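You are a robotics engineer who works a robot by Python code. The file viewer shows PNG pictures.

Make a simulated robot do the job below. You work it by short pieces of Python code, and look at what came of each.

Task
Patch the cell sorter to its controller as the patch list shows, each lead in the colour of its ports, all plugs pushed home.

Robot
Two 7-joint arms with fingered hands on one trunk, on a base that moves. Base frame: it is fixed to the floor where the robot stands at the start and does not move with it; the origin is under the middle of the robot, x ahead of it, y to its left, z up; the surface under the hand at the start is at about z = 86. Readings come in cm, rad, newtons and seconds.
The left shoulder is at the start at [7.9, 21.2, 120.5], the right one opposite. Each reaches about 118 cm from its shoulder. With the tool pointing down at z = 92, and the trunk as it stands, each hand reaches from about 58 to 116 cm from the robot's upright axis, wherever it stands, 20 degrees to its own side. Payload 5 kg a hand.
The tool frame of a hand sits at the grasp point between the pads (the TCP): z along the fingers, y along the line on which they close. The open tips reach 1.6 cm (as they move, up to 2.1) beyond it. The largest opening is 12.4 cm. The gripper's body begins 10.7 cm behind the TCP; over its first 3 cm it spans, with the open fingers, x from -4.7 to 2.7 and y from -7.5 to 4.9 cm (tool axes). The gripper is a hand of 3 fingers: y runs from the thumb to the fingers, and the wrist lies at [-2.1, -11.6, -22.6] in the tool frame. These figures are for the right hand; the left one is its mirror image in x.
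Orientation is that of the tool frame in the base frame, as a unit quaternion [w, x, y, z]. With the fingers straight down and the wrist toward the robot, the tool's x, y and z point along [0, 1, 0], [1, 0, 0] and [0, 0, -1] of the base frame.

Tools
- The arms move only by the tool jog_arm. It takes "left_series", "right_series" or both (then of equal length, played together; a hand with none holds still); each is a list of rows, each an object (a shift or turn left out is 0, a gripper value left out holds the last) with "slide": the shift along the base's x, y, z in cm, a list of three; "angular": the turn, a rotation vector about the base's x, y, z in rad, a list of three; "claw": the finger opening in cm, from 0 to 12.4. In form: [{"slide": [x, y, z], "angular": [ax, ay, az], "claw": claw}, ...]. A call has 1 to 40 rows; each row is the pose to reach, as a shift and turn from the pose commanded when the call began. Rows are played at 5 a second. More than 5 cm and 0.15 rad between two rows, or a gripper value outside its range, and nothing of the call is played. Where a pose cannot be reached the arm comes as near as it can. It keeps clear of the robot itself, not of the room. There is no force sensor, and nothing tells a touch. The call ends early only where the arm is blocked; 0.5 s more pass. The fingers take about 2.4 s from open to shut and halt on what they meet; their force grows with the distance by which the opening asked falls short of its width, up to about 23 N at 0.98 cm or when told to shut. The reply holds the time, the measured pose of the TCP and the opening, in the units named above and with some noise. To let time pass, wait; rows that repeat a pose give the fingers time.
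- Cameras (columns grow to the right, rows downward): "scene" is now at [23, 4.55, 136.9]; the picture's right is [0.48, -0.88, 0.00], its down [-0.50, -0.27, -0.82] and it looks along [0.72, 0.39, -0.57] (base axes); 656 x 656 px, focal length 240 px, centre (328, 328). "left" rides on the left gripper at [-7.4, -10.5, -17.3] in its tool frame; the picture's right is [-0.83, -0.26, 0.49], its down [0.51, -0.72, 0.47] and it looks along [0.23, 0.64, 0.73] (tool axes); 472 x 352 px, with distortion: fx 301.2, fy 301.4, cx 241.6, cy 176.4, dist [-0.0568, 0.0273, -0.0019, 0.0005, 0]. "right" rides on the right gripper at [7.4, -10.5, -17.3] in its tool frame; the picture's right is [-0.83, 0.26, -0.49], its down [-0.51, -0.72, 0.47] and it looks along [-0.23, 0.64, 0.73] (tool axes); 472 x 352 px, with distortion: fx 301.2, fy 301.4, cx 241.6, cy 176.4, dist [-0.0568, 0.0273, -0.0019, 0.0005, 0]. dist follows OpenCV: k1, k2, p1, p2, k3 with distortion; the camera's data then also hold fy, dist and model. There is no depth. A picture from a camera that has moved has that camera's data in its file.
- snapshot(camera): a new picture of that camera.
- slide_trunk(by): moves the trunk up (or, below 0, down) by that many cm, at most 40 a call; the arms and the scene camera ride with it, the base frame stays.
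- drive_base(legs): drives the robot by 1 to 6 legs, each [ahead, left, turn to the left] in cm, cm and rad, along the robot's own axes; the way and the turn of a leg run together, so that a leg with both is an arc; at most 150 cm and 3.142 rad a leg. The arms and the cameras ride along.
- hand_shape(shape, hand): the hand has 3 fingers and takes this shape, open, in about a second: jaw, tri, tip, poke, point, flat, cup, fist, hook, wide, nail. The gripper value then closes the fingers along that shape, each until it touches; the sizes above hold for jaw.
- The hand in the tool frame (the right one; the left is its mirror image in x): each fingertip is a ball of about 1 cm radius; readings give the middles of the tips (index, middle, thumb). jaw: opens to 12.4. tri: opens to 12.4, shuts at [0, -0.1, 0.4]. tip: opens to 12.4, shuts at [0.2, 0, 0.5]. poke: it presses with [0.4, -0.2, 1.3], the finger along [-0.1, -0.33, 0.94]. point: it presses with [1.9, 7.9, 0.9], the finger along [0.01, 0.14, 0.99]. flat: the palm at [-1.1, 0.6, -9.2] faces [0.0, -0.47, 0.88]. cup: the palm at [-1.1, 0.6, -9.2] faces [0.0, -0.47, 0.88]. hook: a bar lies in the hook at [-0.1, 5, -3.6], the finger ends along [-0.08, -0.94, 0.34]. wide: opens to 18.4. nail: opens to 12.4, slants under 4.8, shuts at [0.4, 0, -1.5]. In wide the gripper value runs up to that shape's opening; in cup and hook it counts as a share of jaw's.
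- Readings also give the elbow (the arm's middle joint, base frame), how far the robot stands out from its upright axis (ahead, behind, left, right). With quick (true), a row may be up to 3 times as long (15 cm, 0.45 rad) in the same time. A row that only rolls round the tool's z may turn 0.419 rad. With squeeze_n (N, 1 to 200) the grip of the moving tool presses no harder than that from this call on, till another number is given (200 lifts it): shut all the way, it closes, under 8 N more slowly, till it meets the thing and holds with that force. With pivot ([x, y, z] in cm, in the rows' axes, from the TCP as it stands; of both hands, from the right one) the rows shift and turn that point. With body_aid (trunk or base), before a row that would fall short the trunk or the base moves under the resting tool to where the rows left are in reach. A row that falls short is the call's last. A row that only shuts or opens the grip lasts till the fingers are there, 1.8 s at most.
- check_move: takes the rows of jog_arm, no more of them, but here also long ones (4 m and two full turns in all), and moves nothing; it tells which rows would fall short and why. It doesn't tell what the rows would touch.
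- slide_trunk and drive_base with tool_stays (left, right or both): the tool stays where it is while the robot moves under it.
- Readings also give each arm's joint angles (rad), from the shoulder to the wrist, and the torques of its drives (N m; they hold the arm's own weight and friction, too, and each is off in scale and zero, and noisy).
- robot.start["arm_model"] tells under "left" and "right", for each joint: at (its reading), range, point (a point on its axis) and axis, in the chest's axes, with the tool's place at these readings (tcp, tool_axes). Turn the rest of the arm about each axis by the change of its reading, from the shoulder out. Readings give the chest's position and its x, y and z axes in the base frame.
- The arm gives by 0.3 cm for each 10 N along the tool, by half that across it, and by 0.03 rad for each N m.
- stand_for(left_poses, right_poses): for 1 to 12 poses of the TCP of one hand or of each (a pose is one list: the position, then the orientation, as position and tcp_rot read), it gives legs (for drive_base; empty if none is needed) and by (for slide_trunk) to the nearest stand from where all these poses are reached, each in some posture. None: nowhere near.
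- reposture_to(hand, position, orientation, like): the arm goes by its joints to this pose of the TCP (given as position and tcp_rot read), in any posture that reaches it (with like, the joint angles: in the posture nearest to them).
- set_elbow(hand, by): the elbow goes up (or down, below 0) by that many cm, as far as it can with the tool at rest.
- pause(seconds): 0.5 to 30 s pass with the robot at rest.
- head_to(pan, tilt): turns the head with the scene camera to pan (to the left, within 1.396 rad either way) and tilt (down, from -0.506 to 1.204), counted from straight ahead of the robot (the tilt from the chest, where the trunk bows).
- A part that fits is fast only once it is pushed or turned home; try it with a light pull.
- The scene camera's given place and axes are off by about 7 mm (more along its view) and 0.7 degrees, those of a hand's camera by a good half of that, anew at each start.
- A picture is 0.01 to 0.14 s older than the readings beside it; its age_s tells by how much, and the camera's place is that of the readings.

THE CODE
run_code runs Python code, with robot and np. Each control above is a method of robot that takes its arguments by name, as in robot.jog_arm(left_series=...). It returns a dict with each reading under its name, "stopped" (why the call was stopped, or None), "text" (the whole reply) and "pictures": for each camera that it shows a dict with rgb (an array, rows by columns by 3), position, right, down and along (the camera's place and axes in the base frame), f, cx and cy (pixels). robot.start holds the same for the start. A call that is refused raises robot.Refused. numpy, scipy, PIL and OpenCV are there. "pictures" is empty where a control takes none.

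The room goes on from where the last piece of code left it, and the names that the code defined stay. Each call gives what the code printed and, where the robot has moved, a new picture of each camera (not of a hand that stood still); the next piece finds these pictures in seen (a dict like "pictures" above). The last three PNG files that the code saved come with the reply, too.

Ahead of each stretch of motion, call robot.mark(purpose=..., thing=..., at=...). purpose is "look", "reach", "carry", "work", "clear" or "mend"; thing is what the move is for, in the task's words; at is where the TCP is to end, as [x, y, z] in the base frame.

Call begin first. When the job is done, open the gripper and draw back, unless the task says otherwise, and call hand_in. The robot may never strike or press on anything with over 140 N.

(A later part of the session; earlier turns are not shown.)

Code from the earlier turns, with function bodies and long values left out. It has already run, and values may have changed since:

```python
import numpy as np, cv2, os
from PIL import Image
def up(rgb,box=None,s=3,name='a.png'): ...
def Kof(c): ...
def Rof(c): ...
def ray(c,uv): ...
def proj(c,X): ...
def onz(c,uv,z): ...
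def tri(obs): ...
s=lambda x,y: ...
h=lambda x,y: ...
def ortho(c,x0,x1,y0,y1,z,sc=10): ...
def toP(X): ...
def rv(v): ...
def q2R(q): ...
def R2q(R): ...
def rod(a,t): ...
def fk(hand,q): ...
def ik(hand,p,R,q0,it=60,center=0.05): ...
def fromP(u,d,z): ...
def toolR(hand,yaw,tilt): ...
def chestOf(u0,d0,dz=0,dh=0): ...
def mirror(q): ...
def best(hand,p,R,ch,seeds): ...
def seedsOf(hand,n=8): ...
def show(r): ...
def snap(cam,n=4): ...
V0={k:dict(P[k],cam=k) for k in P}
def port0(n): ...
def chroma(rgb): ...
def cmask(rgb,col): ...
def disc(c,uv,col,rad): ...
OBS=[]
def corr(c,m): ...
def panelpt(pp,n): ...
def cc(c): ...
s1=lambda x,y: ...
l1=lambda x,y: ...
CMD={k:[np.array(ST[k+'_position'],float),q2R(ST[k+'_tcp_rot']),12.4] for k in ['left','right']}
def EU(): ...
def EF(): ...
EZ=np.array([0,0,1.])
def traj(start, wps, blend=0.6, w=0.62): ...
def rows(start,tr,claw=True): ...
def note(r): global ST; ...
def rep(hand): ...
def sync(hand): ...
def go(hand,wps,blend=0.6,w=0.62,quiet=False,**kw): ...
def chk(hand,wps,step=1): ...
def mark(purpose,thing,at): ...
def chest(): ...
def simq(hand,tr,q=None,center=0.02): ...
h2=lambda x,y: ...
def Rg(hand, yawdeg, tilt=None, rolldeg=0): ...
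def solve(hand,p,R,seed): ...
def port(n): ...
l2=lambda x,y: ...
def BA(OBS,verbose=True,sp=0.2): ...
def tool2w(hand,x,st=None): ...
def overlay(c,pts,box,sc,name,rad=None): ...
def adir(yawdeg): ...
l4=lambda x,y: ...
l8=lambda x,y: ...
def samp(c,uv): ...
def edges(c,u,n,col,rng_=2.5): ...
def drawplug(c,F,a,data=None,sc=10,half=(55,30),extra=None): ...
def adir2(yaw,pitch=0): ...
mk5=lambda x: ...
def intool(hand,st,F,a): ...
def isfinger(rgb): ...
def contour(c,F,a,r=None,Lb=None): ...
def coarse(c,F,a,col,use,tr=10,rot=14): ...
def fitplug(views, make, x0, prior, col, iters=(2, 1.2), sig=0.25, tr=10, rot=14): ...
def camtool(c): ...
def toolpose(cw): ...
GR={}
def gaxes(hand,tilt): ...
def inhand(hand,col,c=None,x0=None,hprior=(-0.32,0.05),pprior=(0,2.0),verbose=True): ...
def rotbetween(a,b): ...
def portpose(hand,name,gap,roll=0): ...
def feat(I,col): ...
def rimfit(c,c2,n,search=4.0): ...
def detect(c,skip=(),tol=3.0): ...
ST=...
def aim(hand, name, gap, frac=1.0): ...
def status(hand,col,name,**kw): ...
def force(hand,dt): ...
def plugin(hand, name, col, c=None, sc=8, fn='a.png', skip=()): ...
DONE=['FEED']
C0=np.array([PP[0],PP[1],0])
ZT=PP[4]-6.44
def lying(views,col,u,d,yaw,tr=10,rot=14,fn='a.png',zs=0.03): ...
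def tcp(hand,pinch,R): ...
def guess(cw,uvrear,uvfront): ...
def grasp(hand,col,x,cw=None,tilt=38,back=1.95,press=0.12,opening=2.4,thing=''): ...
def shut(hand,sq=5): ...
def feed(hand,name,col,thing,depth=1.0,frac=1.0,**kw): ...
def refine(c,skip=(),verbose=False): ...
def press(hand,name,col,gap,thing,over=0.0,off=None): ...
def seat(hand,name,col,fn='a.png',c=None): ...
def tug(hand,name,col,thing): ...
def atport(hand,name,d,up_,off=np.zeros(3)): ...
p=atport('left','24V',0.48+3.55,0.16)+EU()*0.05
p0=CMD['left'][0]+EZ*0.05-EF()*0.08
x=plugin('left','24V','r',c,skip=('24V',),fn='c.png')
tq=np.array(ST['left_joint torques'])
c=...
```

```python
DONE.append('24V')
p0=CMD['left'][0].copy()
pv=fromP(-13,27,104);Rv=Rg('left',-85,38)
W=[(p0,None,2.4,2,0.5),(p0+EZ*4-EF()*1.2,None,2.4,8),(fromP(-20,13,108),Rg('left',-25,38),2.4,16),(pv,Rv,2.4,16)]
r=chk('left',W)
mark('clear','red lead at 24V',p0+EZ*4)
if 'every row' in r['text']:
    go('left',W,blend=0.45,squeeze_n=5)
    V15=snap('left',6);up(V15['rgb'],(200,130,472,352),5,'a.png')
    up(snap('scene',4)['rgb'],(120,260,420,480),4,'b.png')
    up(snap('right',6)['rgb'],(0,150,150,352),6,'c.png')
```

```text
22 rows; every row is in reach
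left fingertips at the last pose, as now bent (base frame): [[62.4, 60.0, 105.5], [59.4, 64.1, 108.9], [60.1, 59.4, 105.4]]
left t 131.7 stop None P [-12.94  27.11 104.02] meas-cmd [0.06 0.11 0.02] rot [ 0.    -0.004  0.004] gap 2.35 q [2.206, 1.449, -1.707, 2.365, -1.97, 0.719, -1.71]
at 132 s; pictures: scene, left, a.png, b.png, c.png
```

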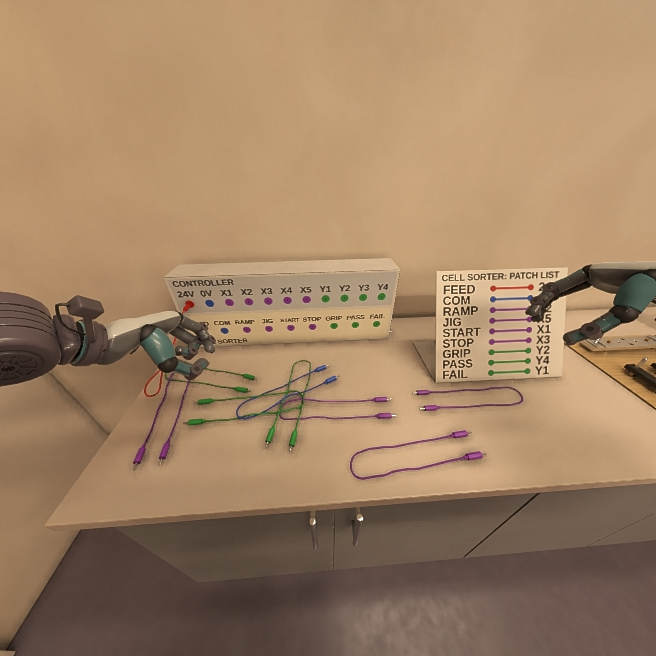

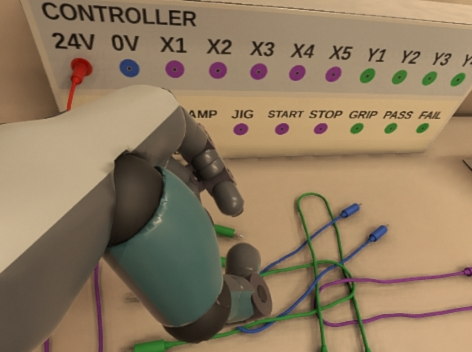

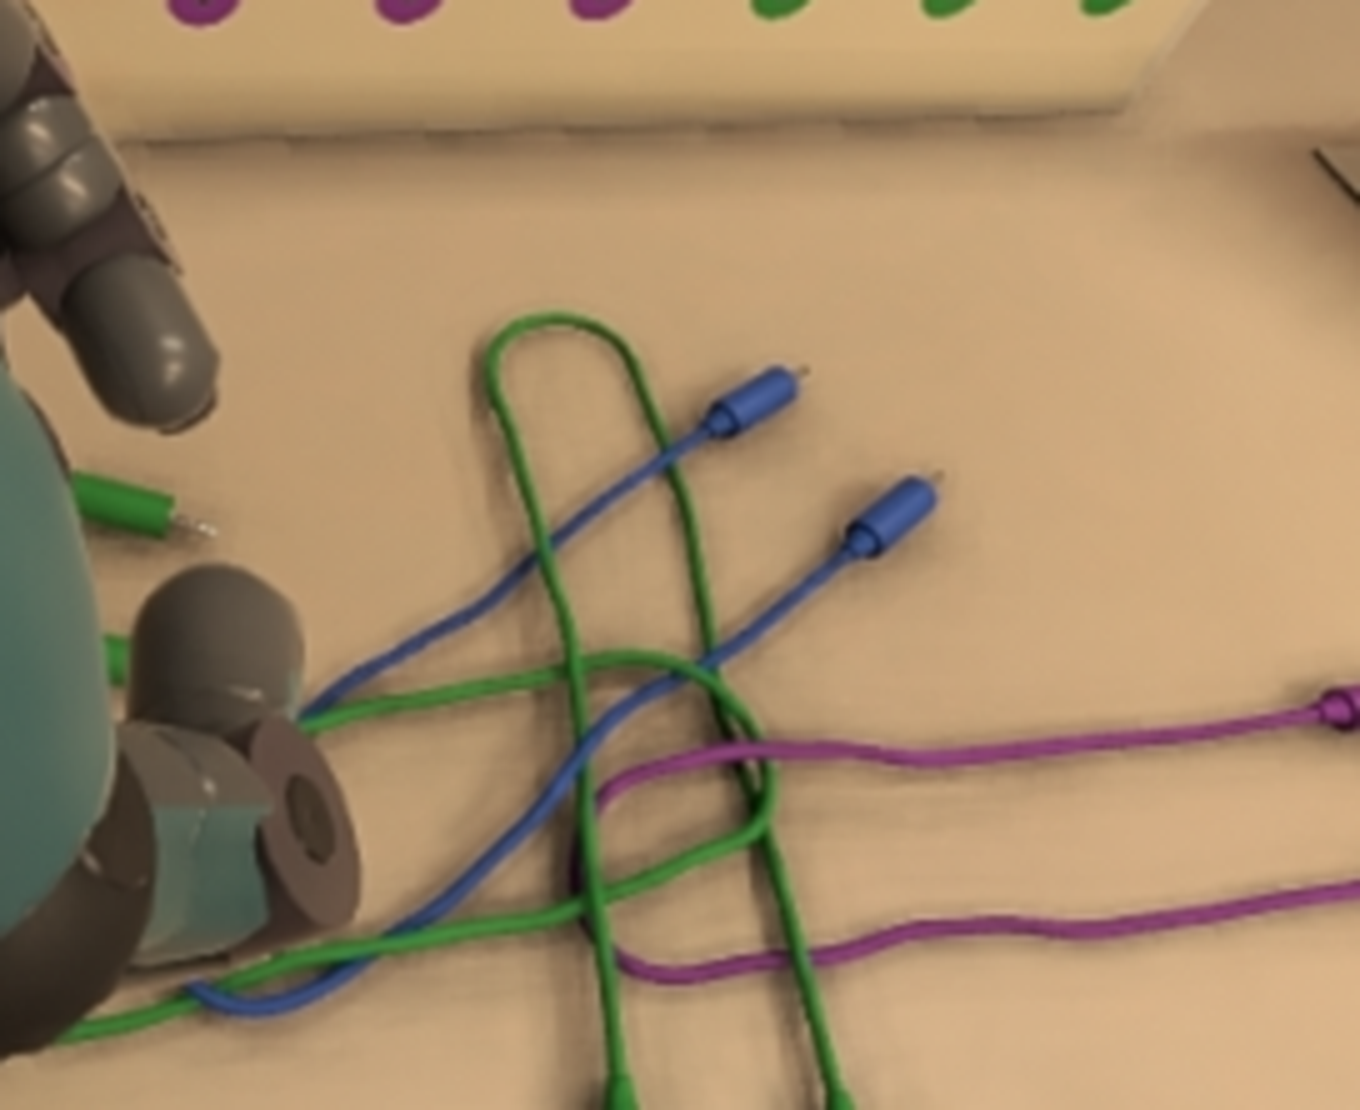

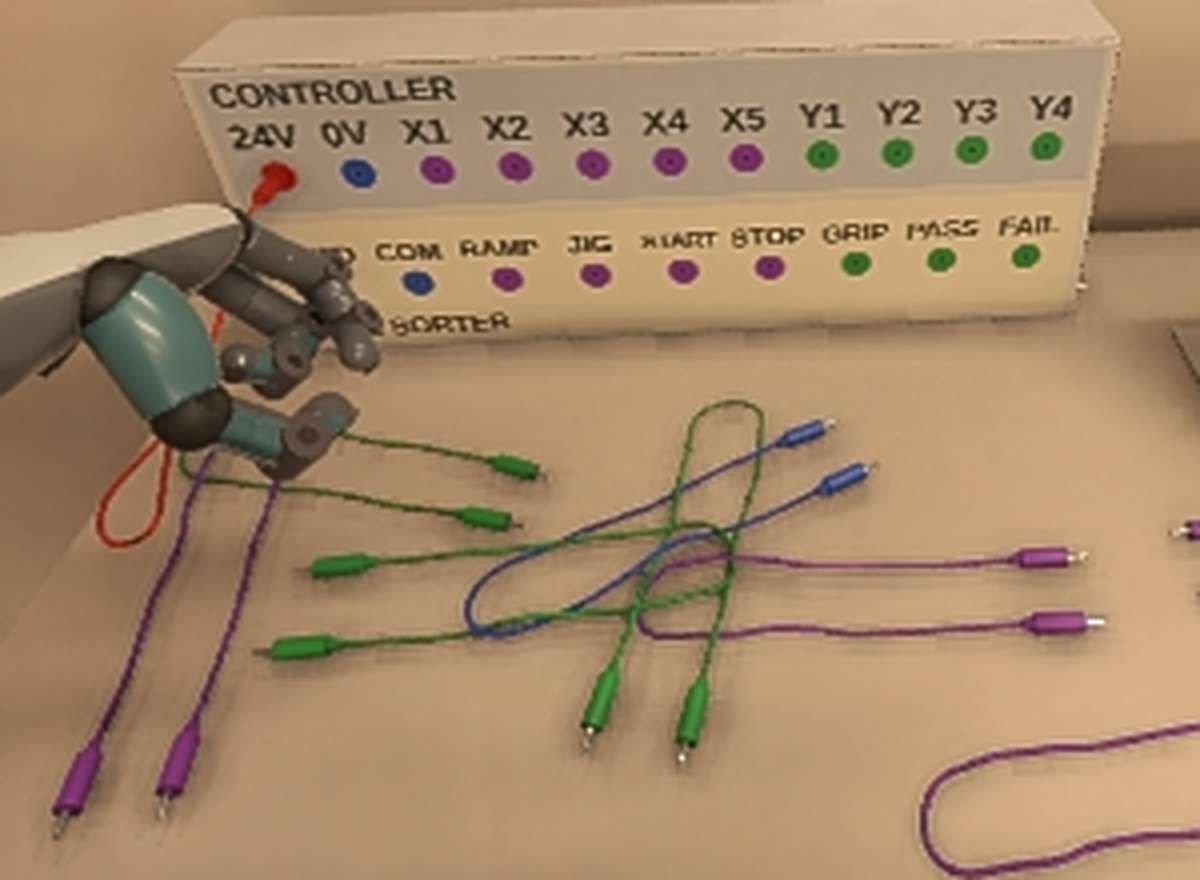

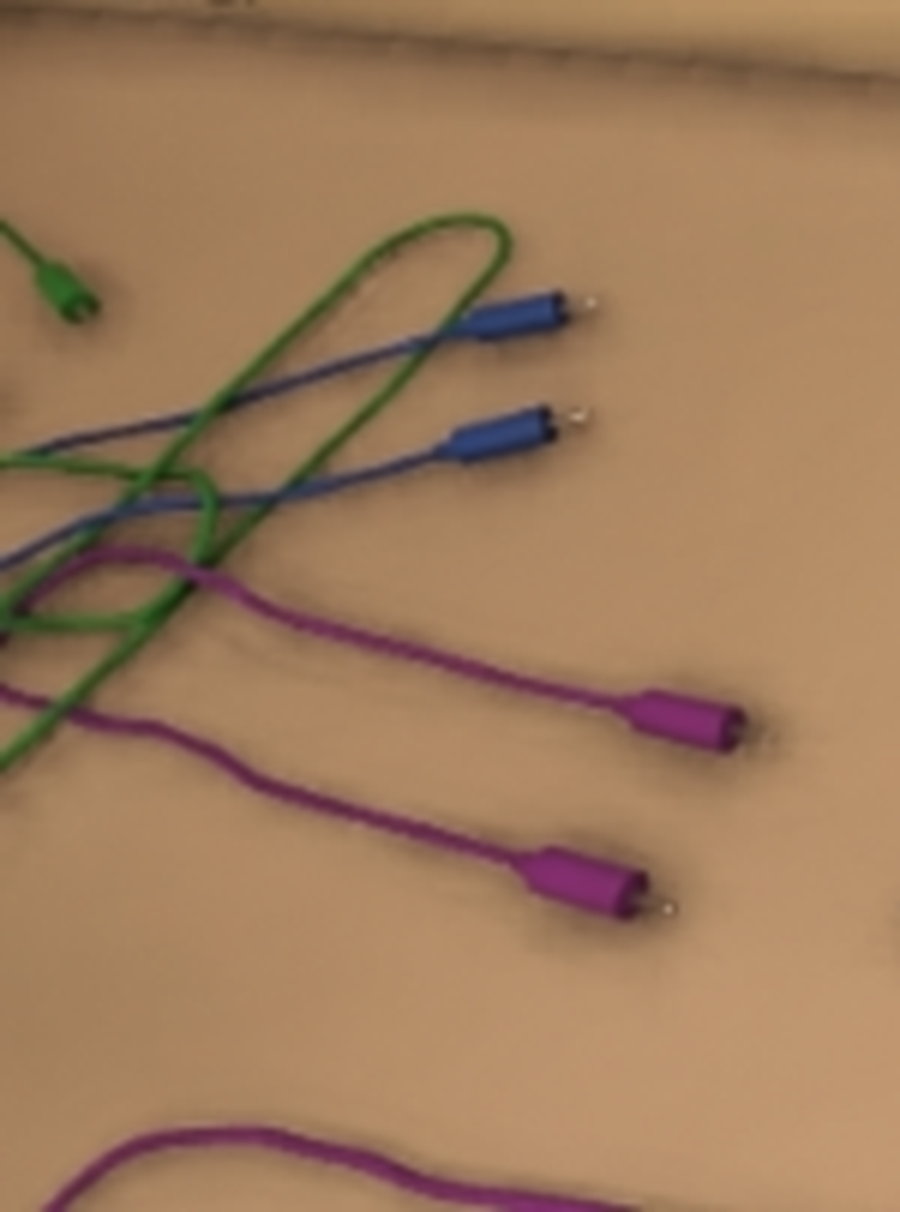

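```python
OBS.append((V15,detect(V15,skip=DONE)))
Ss=refine(snap('scene',6));C15=refine(V15)
def ortho2(c,u0,u1,d0,d1,z,sc=14):
    us=np.arange(u0,u1,1/sc);ds=np.arange(d0,d1,1/sc);Dg,Ug=np.meshgrid(ds,us,indexing='ij')
    G=C0+Ug[...,None]*EU()-Dg[...,None]*EF()+[0,0,z];Gq=G.reshape(-1,3)
    q=(Gq-c['position'])@Rof(c);bad=(q[:,2]<1)|(np.abs(q[:,0])>1.5*q[:,2])|(np.abs(q[:,1])>1.5*q[:,2])
    uv=proj(c,Gq);uv[bad]=-10;uv=uv.reshape(len(ds),len(us),2).astype(np.float32)
    im=cv2.remap(np.asarray(c['rgb']).astype(np.uint8),uv[...,0],uv[...,1],cv2.INTER_CUBIC)
    for u in range(int(np.ceil(u0/5)*5),int(u1),5):
        r=int((u-u0)*sc);cv2.putText(im,str(u),(r-10,14),0,0.45,(0,0,0),1)
        for d in range(int(np.ceil(d0/5)*5),int(d1),5): cv2.drawMarker(im,(r,int((d-d0)*sc)),(255,255,255),cv2.MARKER_CROSS,7,1)
    for d in range(int(np.ceil(d0/5)*5),int(d1),5): cv2.putText(im,str(d),(2,int((d-d0)*sc)+4),0,0.45,(0,0,0),1)
    return im
Image.fromarray(ortho2(Ss,-45,45,-2,50,ZT+0.3,16)).save('a.png')
c0=cc(V0['left']);Image.fromarray(ortho2(c0,-25,15,8,38,ZT+0.3,30)).save('b.png')
```

```text
at 132 s; pictures: a.png, b.png
```

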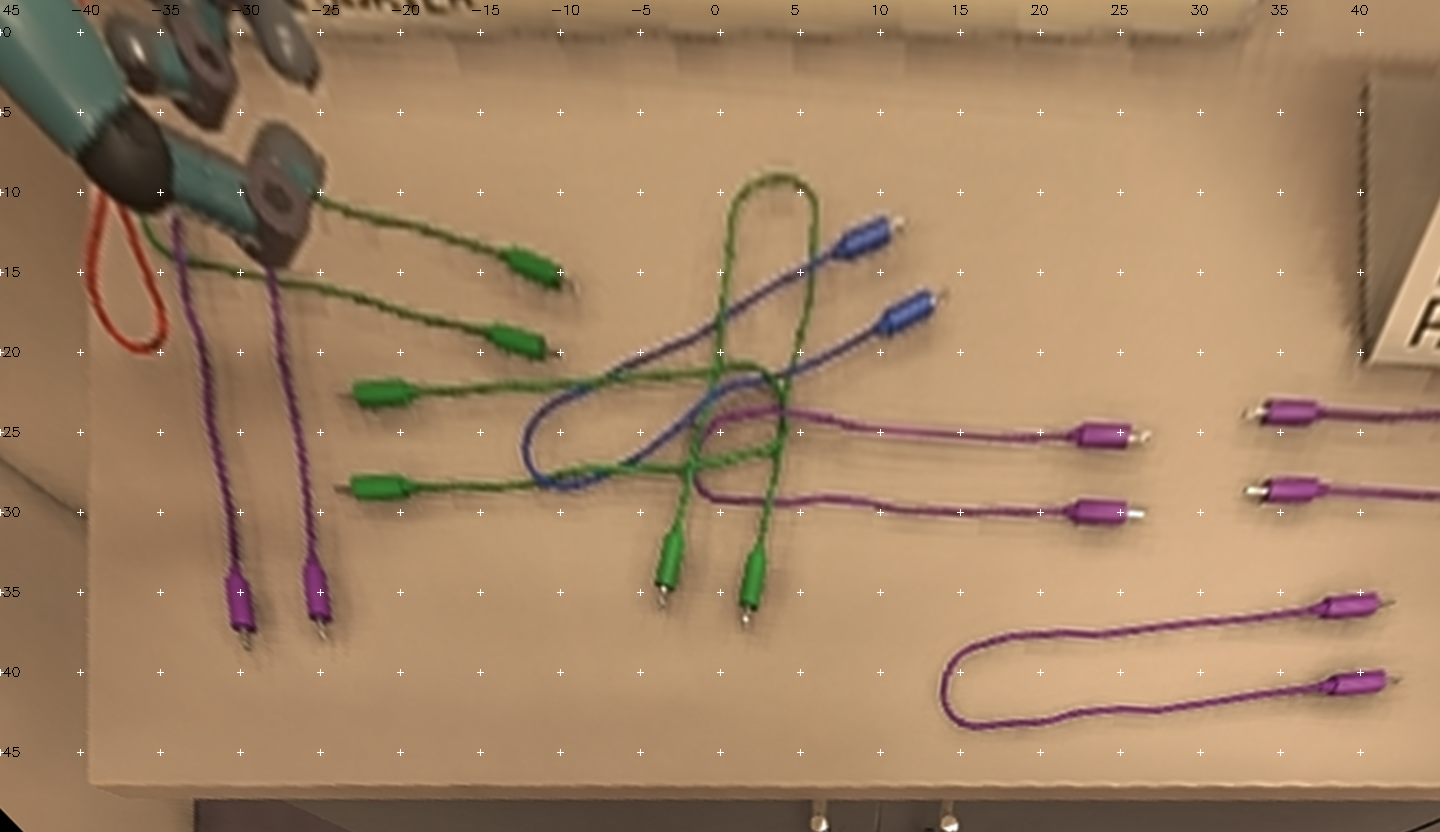

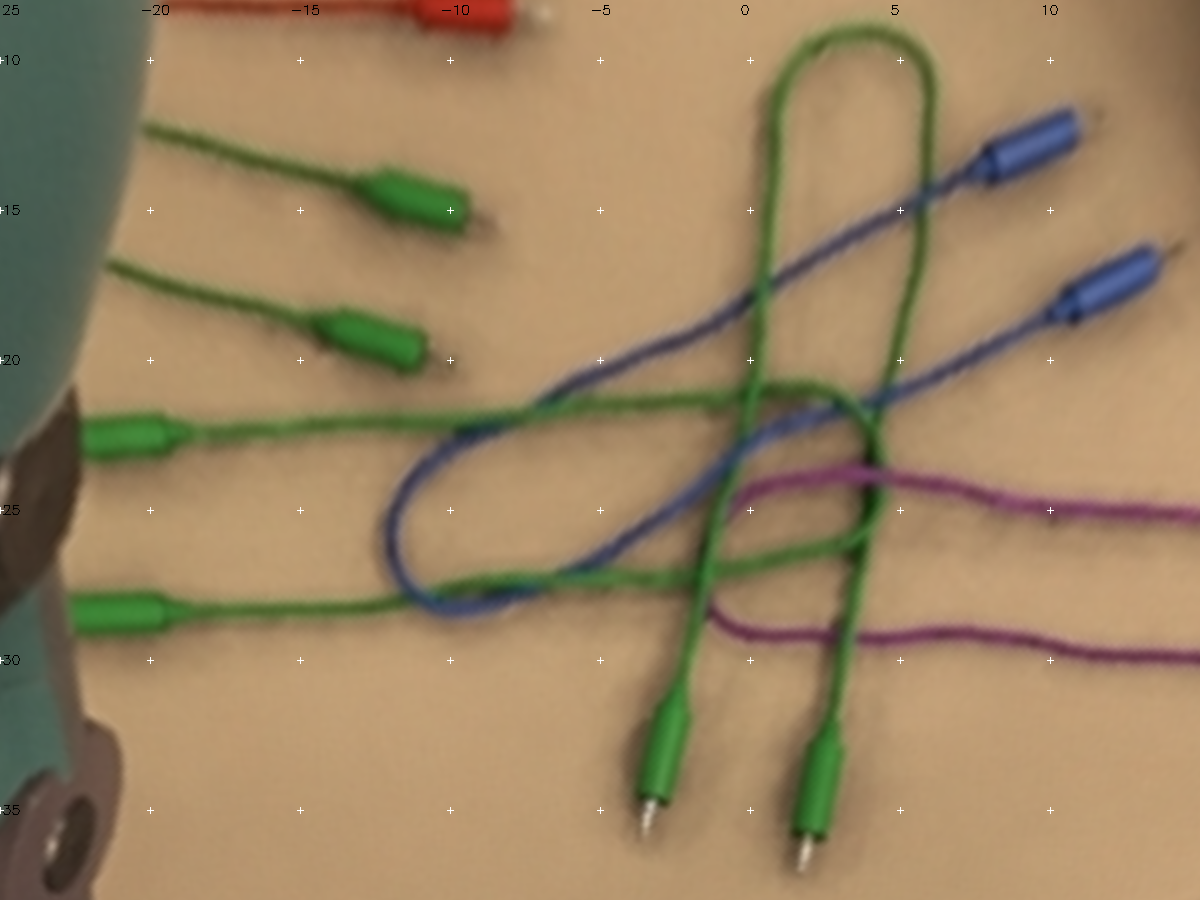

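```python
Rb=Rg('left',5,12)
pb=tcp('left',fromP(-11.9,25.4,ZT+0.95),Rb)
W=[(pb+EZ*5,Rb,1.6,14),(pb+EZ*2.2,None,1.6,6)]
r=chk('left',W+[(pb,None,None,3),(pb+EZ*3-EU()*12-EF()*8,None,None,10),(pb+EZ*10-EU()*28-EF()*21,None,None,10)])
mark('reach','blue lead, its bend, to draw it out of the other leads',pb)
if 'every row' in r['text']:
    go('left',W)
    c=snap('left');cw=refine(c);up(c['rgb'],(150,120,400,352),4,'a.png')
    Image.fromarray(ortho2(cw,-22,0,15,35,ZT+0.4,40)).save('b.png')
```

```text
41 rows; left hand would fall short: row 17, 18, 19, 20, 21 (row 17: joint 4 at its end (1 is at the shoulder); short by 1.1 cm and 0.0 rad; the last pose is in reach with the trunk moved by 10.0 cm; with body_aid the robot looks for a place from which the rows are in reach)
left fingertips at the last pose, as now bent (base frame): [[34.5, 81.4, 97.0], [33.1, 77.9, 100.8], [36.0, 77.2, 97.2]]
at 132 s; pictures: scene
```

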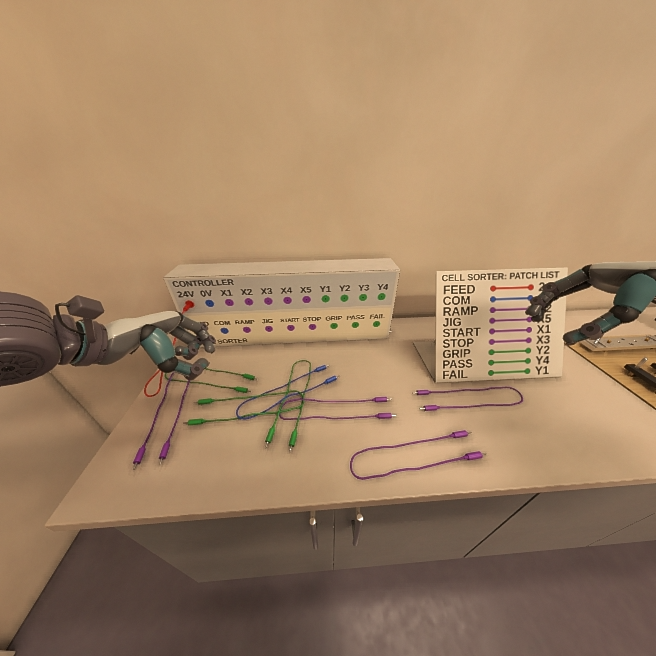

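```python
Rb2=Rg('left',45,5)
r=chk('left',W+[(pb,None,None,3),(pb+EZ*3-EU()*12-EF()*8,Rg('left',25,10),None,10),(pb+EZ*10-EU()*28-EF()*21,Rb2,None,10)])
if 'every row' in r['text']:
    go('left',W)
    c=snap('left');cw=refine(c);up(c['rgb'],(150,120,400,352),4,'a.png')
    Image.fromarray(ortho2(cw,-22,0,15,35,ZT+0.4,40)).save('b.png')
```

```text
41 rows; left hand would fall short: row 20, 21 (row 20: joint 1, 3, 6 at its end (1 is at the shoulder); short by 1.1 cm and 0.017 rad; another posture of the arm reaches the last pose; with body_aid the robot looks for a place from which the rows are in reach)
left fingertips at the last pose, as now bent (base frame): [[33.4, 80.7, 97.0], [34.8, 77.5, 101.1], [37.3, 78.4, 97.2]]
at 132 s; pictures: scene
```

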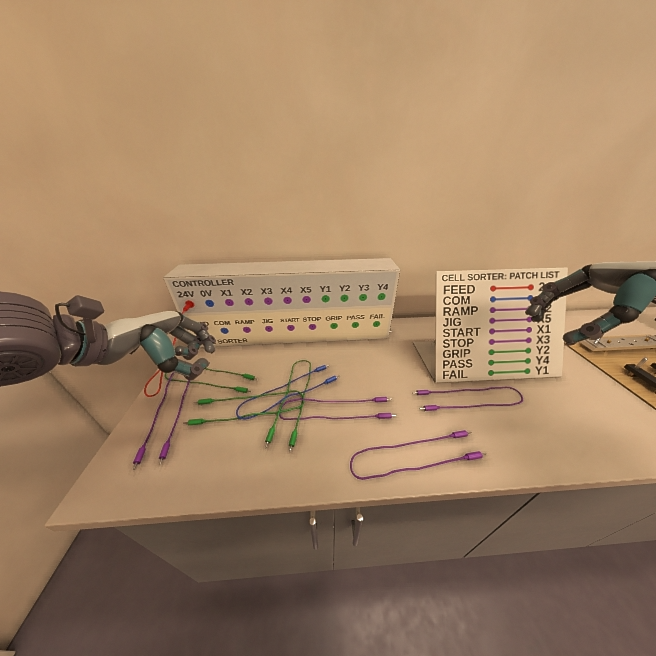

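```python
for yw,tl,du,dd,dz in [(5,-12,-28,21,8),(15,-5,-28,19,7),(-15,0,-30,19,7),(10,0,-31,18,6)]:
    print(yw,tl,du,dd,dz,end=': ');r=chk('left',W+[(pb,None,None,3),(pb+EZ*3-EU()*12-EF()*8,Rg('left',5,8),None,10),(pb+EZ*dz+EU()*du-EF()*dd,Rg('left',yw,tl),None,10)])
```

```text
5 -12 -28 21 8: 41 rows; left hand would fall short: row 20, 21 (row 20: joint 3, 6 at its end (1 is at the shoulder); short by 1.1 cm and 0.017 rad; another posture of the arm reaches the last pose; with body_aid the robot looks for a place from which the rows are in reach)
left fingertips at the last pose, as now bent (base frame): [[35.0, 81.6, 94.8], [35.3, 78.8, 99.4], [36.6, 77.4, 95.0]]
15 -5 -28 19 7: 40 rows; every row is in reach
left fingertips at the last pose, as now bent (base frame): [[36.4, 82.1, 93.9], [36.7, 79.1, 98.3], [38.7, 78.2, 94.1]]
-15 0 -30 19 7: 41 rows; left hand would fall short: row 20, 21 (row 20: joint 4 at its end (1 is at the shoulder); short by 1.7 cm and 0.035 rad; the last pose is in reach with the trunk moved by 5.0 cm; with body_aid the robot looks for a place from which the rows are in reach)
left fingertips at the last pose, as now bent (base frame): [[36.9, 84.0, 93.9], [35.2, 81.3, 98.2], [36.9, 79.5, 94.1]]
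10 0 -31 18 6: 41 rows; every row is in reach
left fingertips at the last pose, as now bent (base frame): [[36.6, 85.2, 92.9], [36.2, 82.0, 97.2], [38.5, 81.2, 93.1]]
at 132 s; pictures: scene
```

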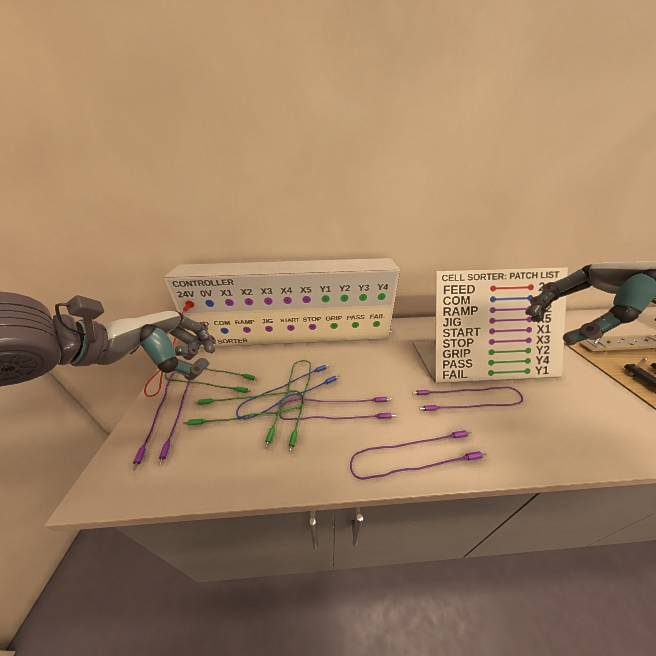

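```python
go('left',W)
c=snap('left');cw=refine(c);up(c['rgb'],(150,120,400,352),4,'a.png')
Image.fromarray(ortho2(cw,-22,0,15,35,ZT+0.4,40)).save('b.png')
```

```text
left t 135.8 stop None P [-11.93  25.36  87.72] meas-cmd [ 0.01 -0.07 -0.02] rot [ 0.002 -0.    -0.001] gap 1.65 q [2.297, 0.646, -2.08, 2.121, -1.82, 1.808, 0.058]
at 136 s; pictures: scene, left, a.png, b.png
```

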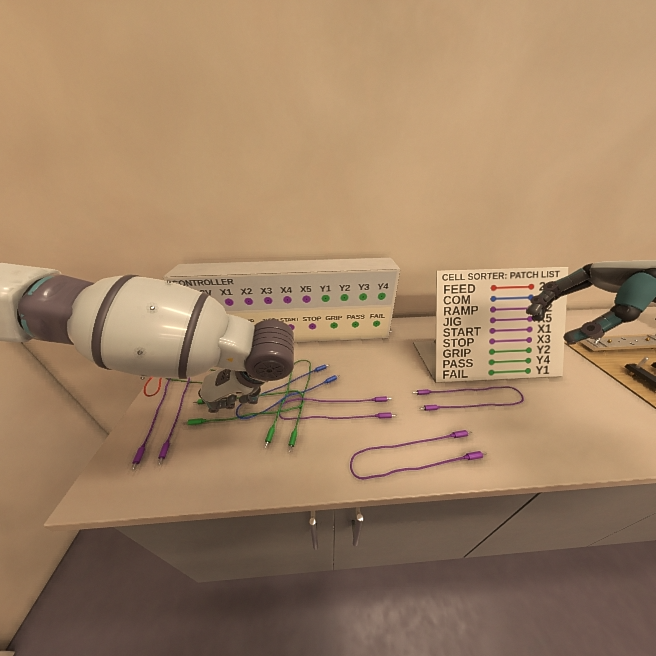

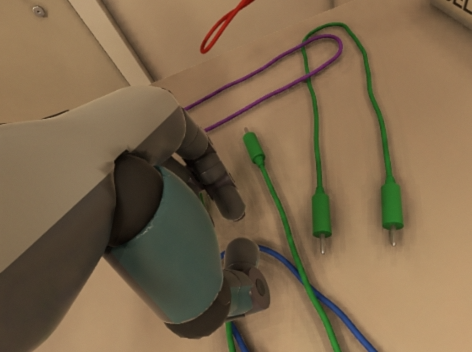

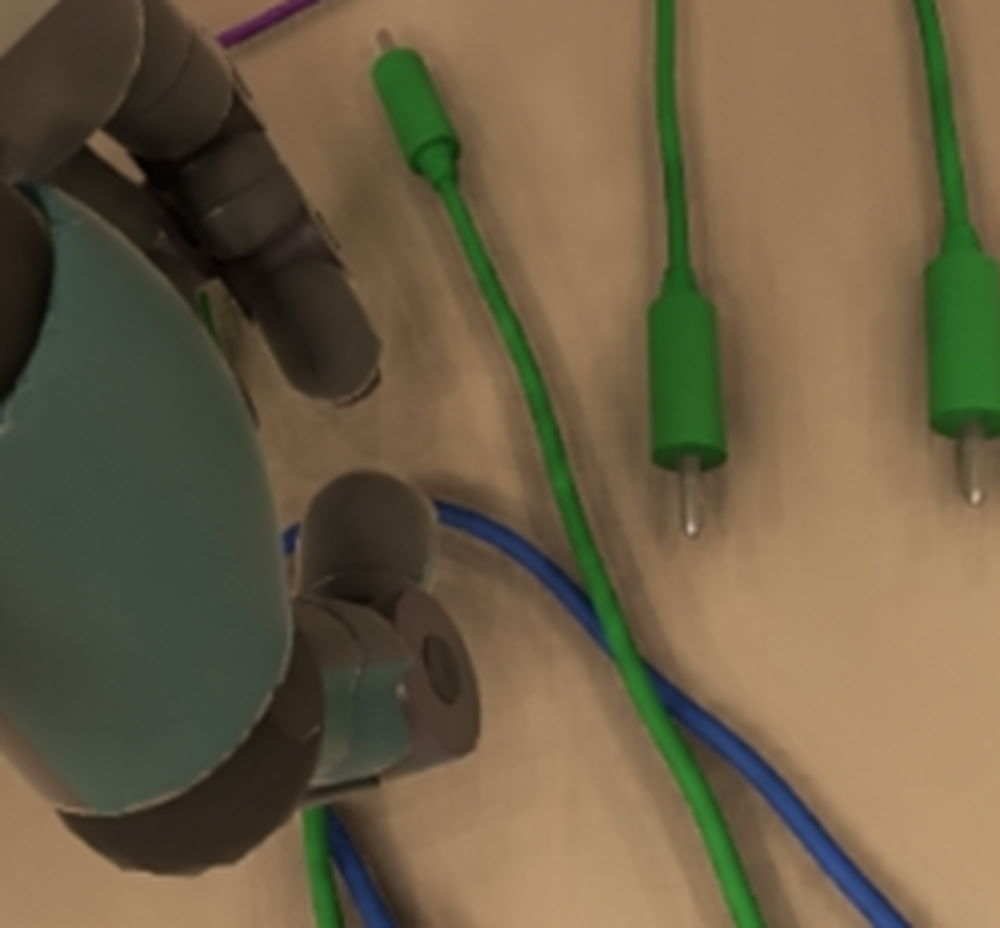

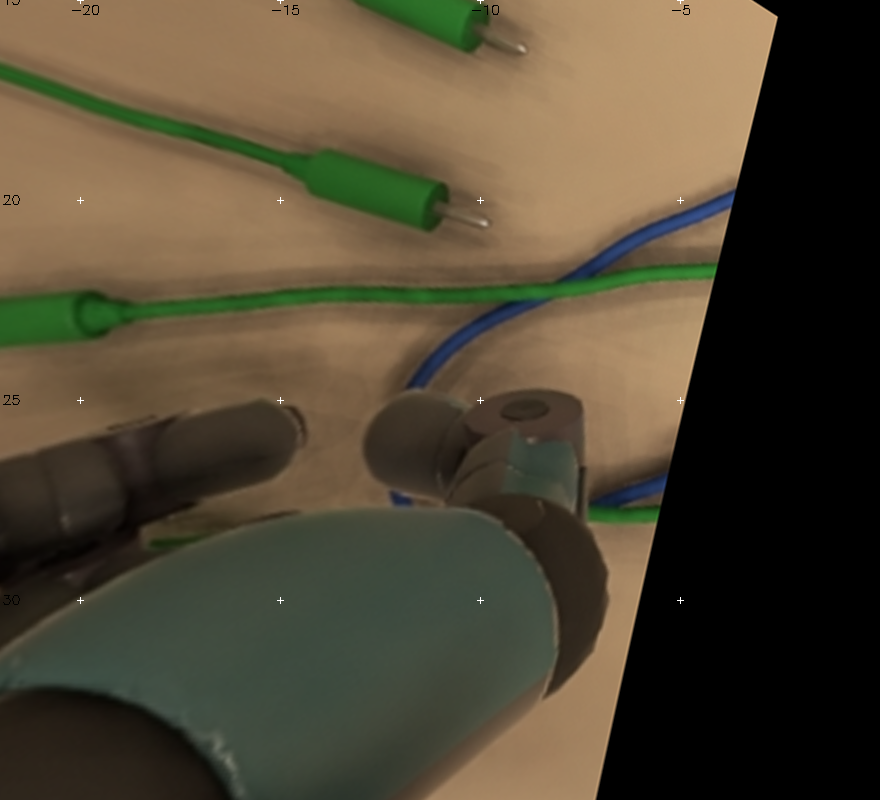

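```python
pb=tcp('left',fromP(-12.1,25.6,ZT+0.85),Rb);tq=np.array(ST['left_joint torques'])
go('left',[(pb+EZ*1.0,None,1.6,4),(pb,None,1.6,2.5)],blend=0.3,squeeze_n=5)
print(force('left',np.array(ST['left_joint torques'])-tq))
up(snap('left',2)['rgb'],(180,170,320,310),5,'a.png')
shut('left');up(snap('left',3)['rgb'],(180,170,320,310),5,'b.png')
mark('work','blue lead, draw it out of the other leads',pb+EZ*6-EU()*31-EF()*18)
go('left',[(pb+EZ*1.2,None,0,3),(pb+EZ*2-EU()*3-EF()*1.8,None,0,4)],blend=0.3)
print(ST['left_fingertips']);up(snap('left',2)['rgb'],(180,170,320,310),5,'c.png')
```

```text
left t 137.2 stop None P [-12.23  25.67  85.54] meas-cmd [-0.09  0.05  0.1 ] rot [ 0.002 -0.    -0.001] gap 1.65 q [2.264, 0.644, -2.096, 2.114, -1.854, 1.791, 0.07]
[ 0.2 -0.2 -0.2]
shut: t 138.6 gap 0.01 [[-0.58, 0.65, -1.32], [1.35, -0.45, -5.67], [-0.28, -1.12, -1.65]]
left t 140.5 stop None P [-15.14  27.41  87.52] meas-cmd [ 0.   -0.01  0.08] rot [ 0.    -0.001 -0.001] gap 0.01 q [2.311, 0.724, -2.114, 2.189, -1.859, 1.801, 0.052]
[[-0.6, 0.72, -1.33], [1.4, -0.4, -6.53], [-0.28, -1.12, -1.65]]
at 141 s; pictures: scene, left, a.png, b.png, c.png
```

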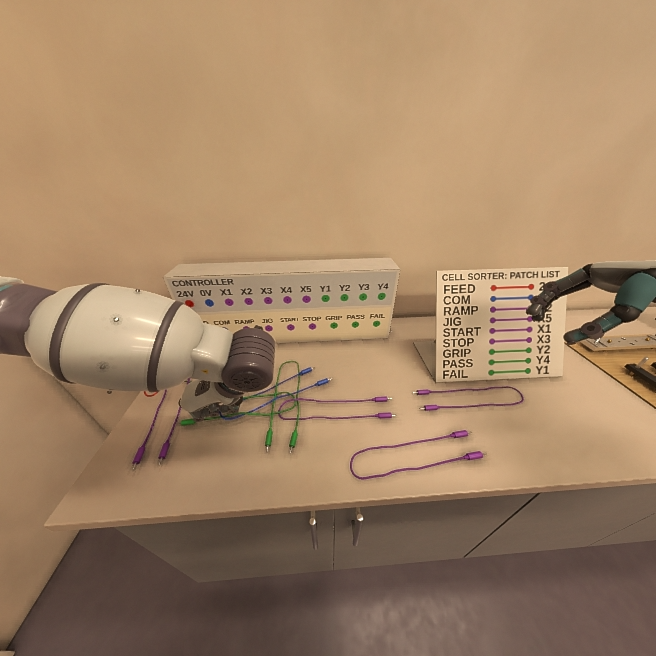

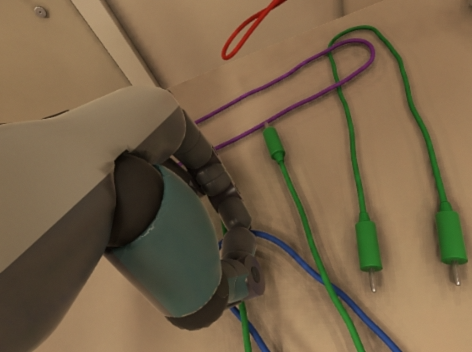

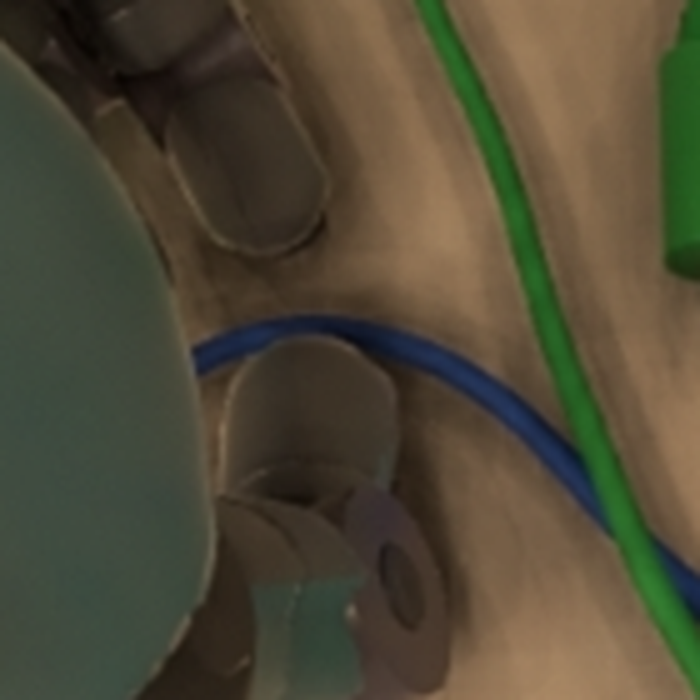

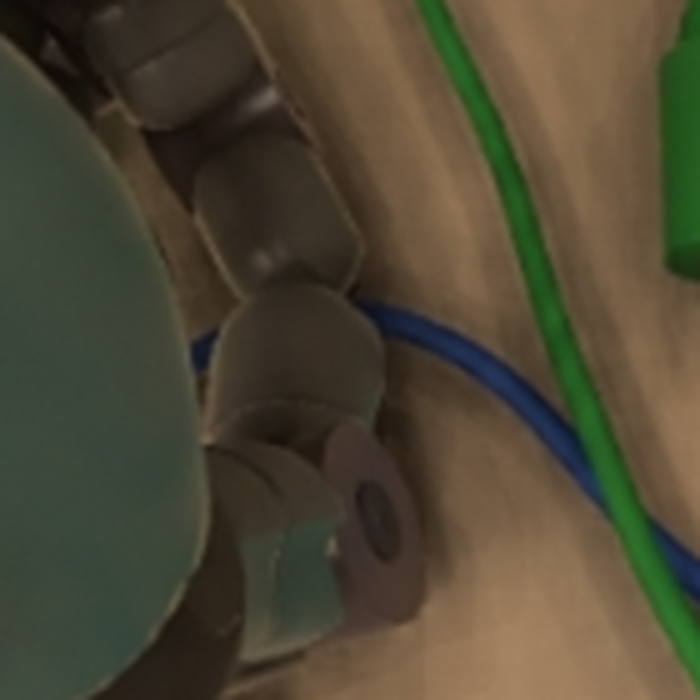

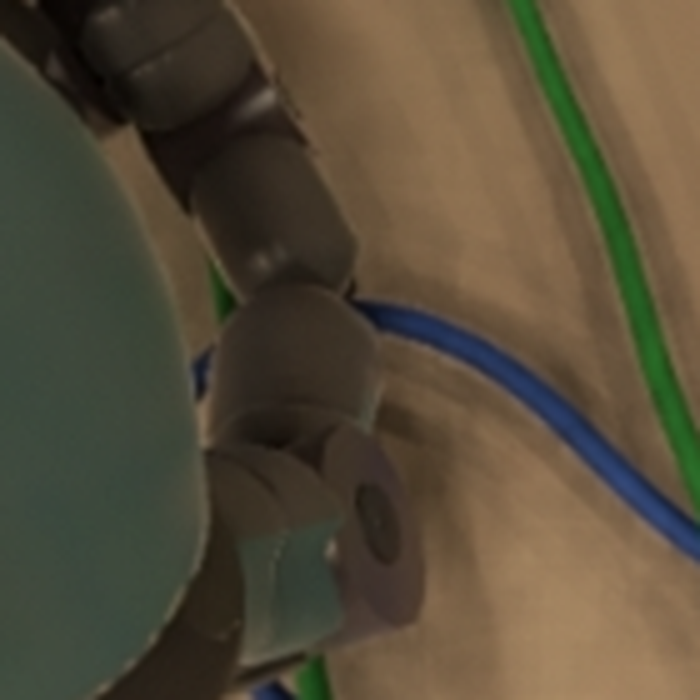

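```python
Ss=refine(snap('scene',6));Image.fromarray(ortho2(Ss,-45,45,-2,50,ZT+0.3,16)).save('a.png')
up(snap('right',6)['rgb'],(0,150,150,352),5,'c.png')
```

```text
at 141 s; pictures: a.png, c.png
```

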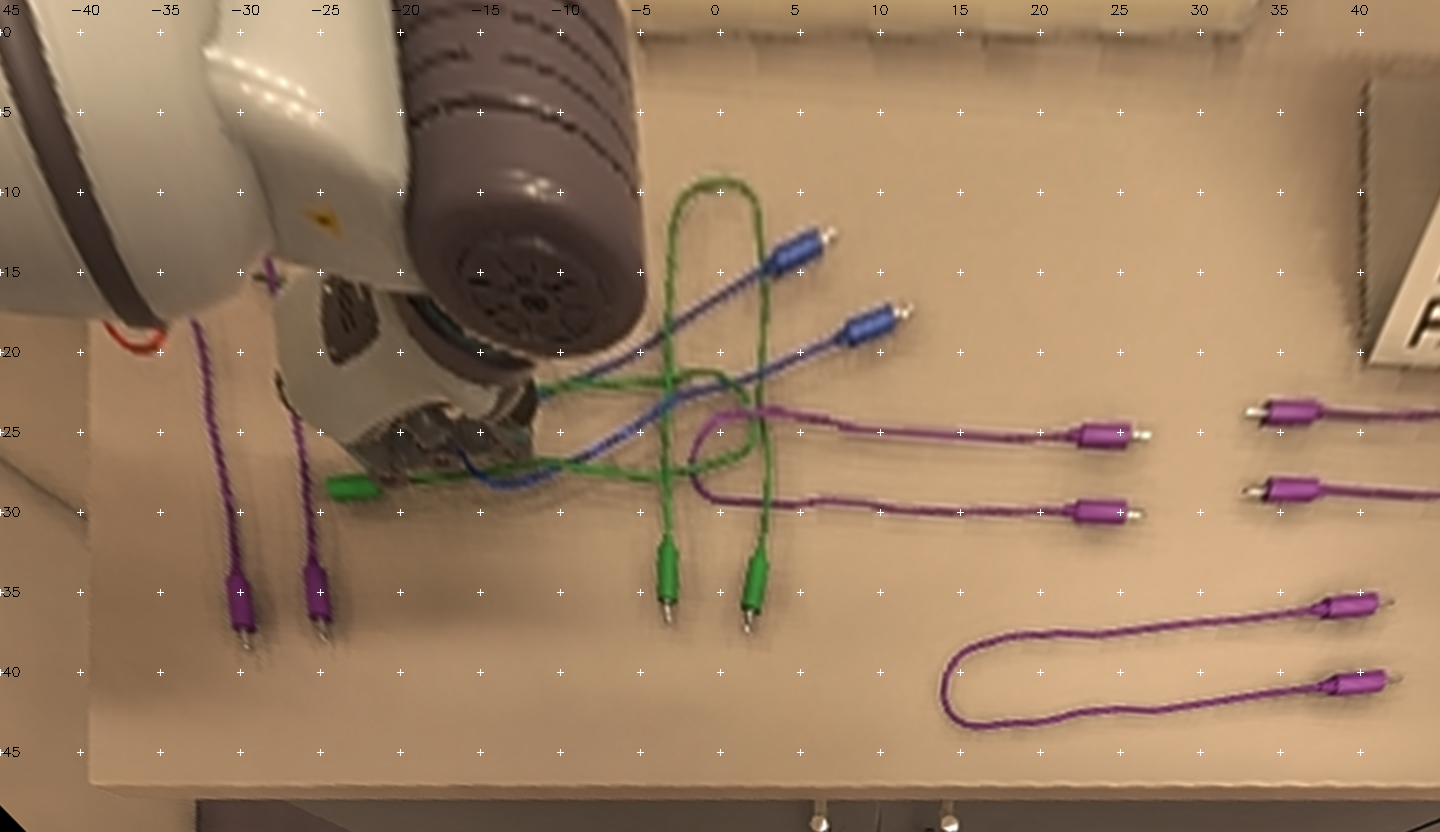

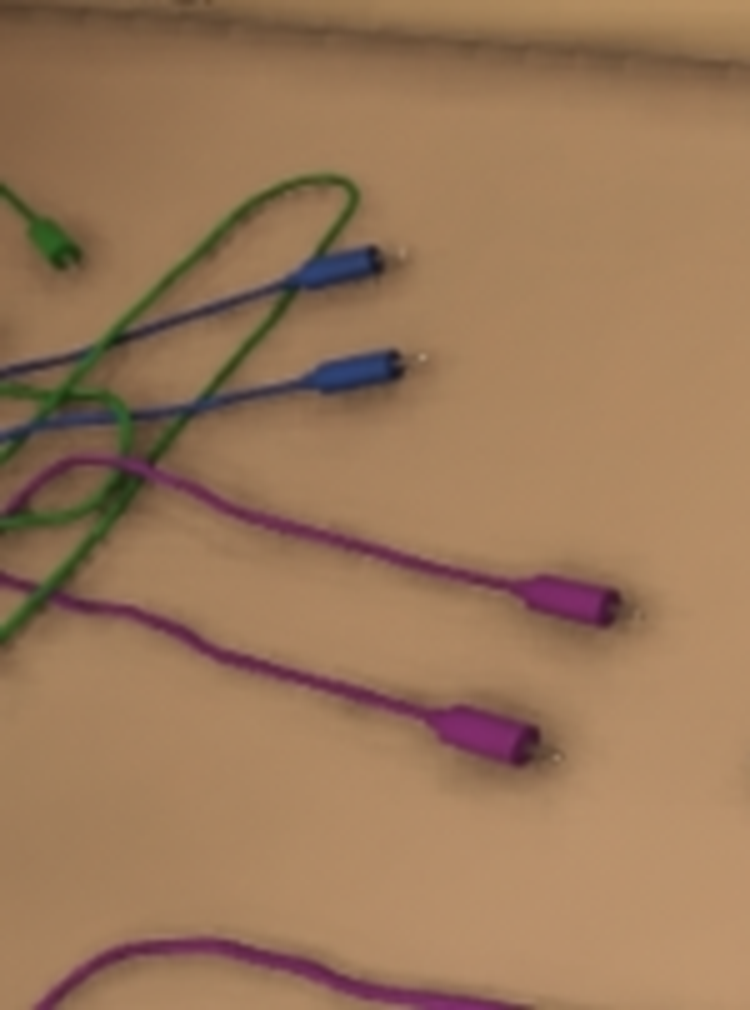

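```python
mark('reach','green leads, to hold them down while the blue one is drawn out',fromP(-3.2,28.8,87))
r=robot.hand_shape(shape='nail',hand='right');note(r);CMD['right'][2]=12.4
Rh=Rg('right',90,48)
ph=tcp('right',fromP(-3.2,28.8,ZT+1.3),Rh)
W=[(ph+EU()*16+EZ*10,Rh,0.5,20),(ph+EU()*4+EZ*3,None,0.3,10)]
r=chk('right',W+[(ph,None,None,4)])
if 'every row' in r['text']:
    go('right',W,squeeze_n=5)
    c=snap('right');cw=refine(c,verbose=True);up(c['rgb'],(80,120,330,352),4,'a.png')
    Image.fromarray(ortho2(cw,-15,7,15,37,ZT+0.6,40)).save('b.png');print(ST['right_fingertips'],toP(ST['right_elbow']),(toP(toolpose(cw)[0])-toP(CMD['right'][0])))
```

```text
28 rows; every row is in reach
right fingertips at the last pose, as now bent (base frame): [[68.9, 52.5, 85.9], [63.7, 45.4, 88.8], [55.7, 48.3, 86.0]]
right t 146.7 stop None P [-0.19 28.83 89.08] meas-cmd [-0.06  0.07 -0.11] rot [ 0.001  0.    -0.002] gap 0.43 q [1.3, 0.766, -1.173, 2.292, -2.704, 0.937, -1.36]
['COM', 'RAMP', 'JIG', 'START', 'STOP'] [-0.016  0.021  0.015 -0.    -0.     0.   ] 0.06109744356116309
[[0.62, 1.23, -1.51], [-1.31, -0.34, -5.66], [0.3, -1.29, -1.75]] [59.767 53.15  95.27 ] [-0.132  0.045 -0.128]
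at 147 s; pictures: scene, right, a.png, b.png
```

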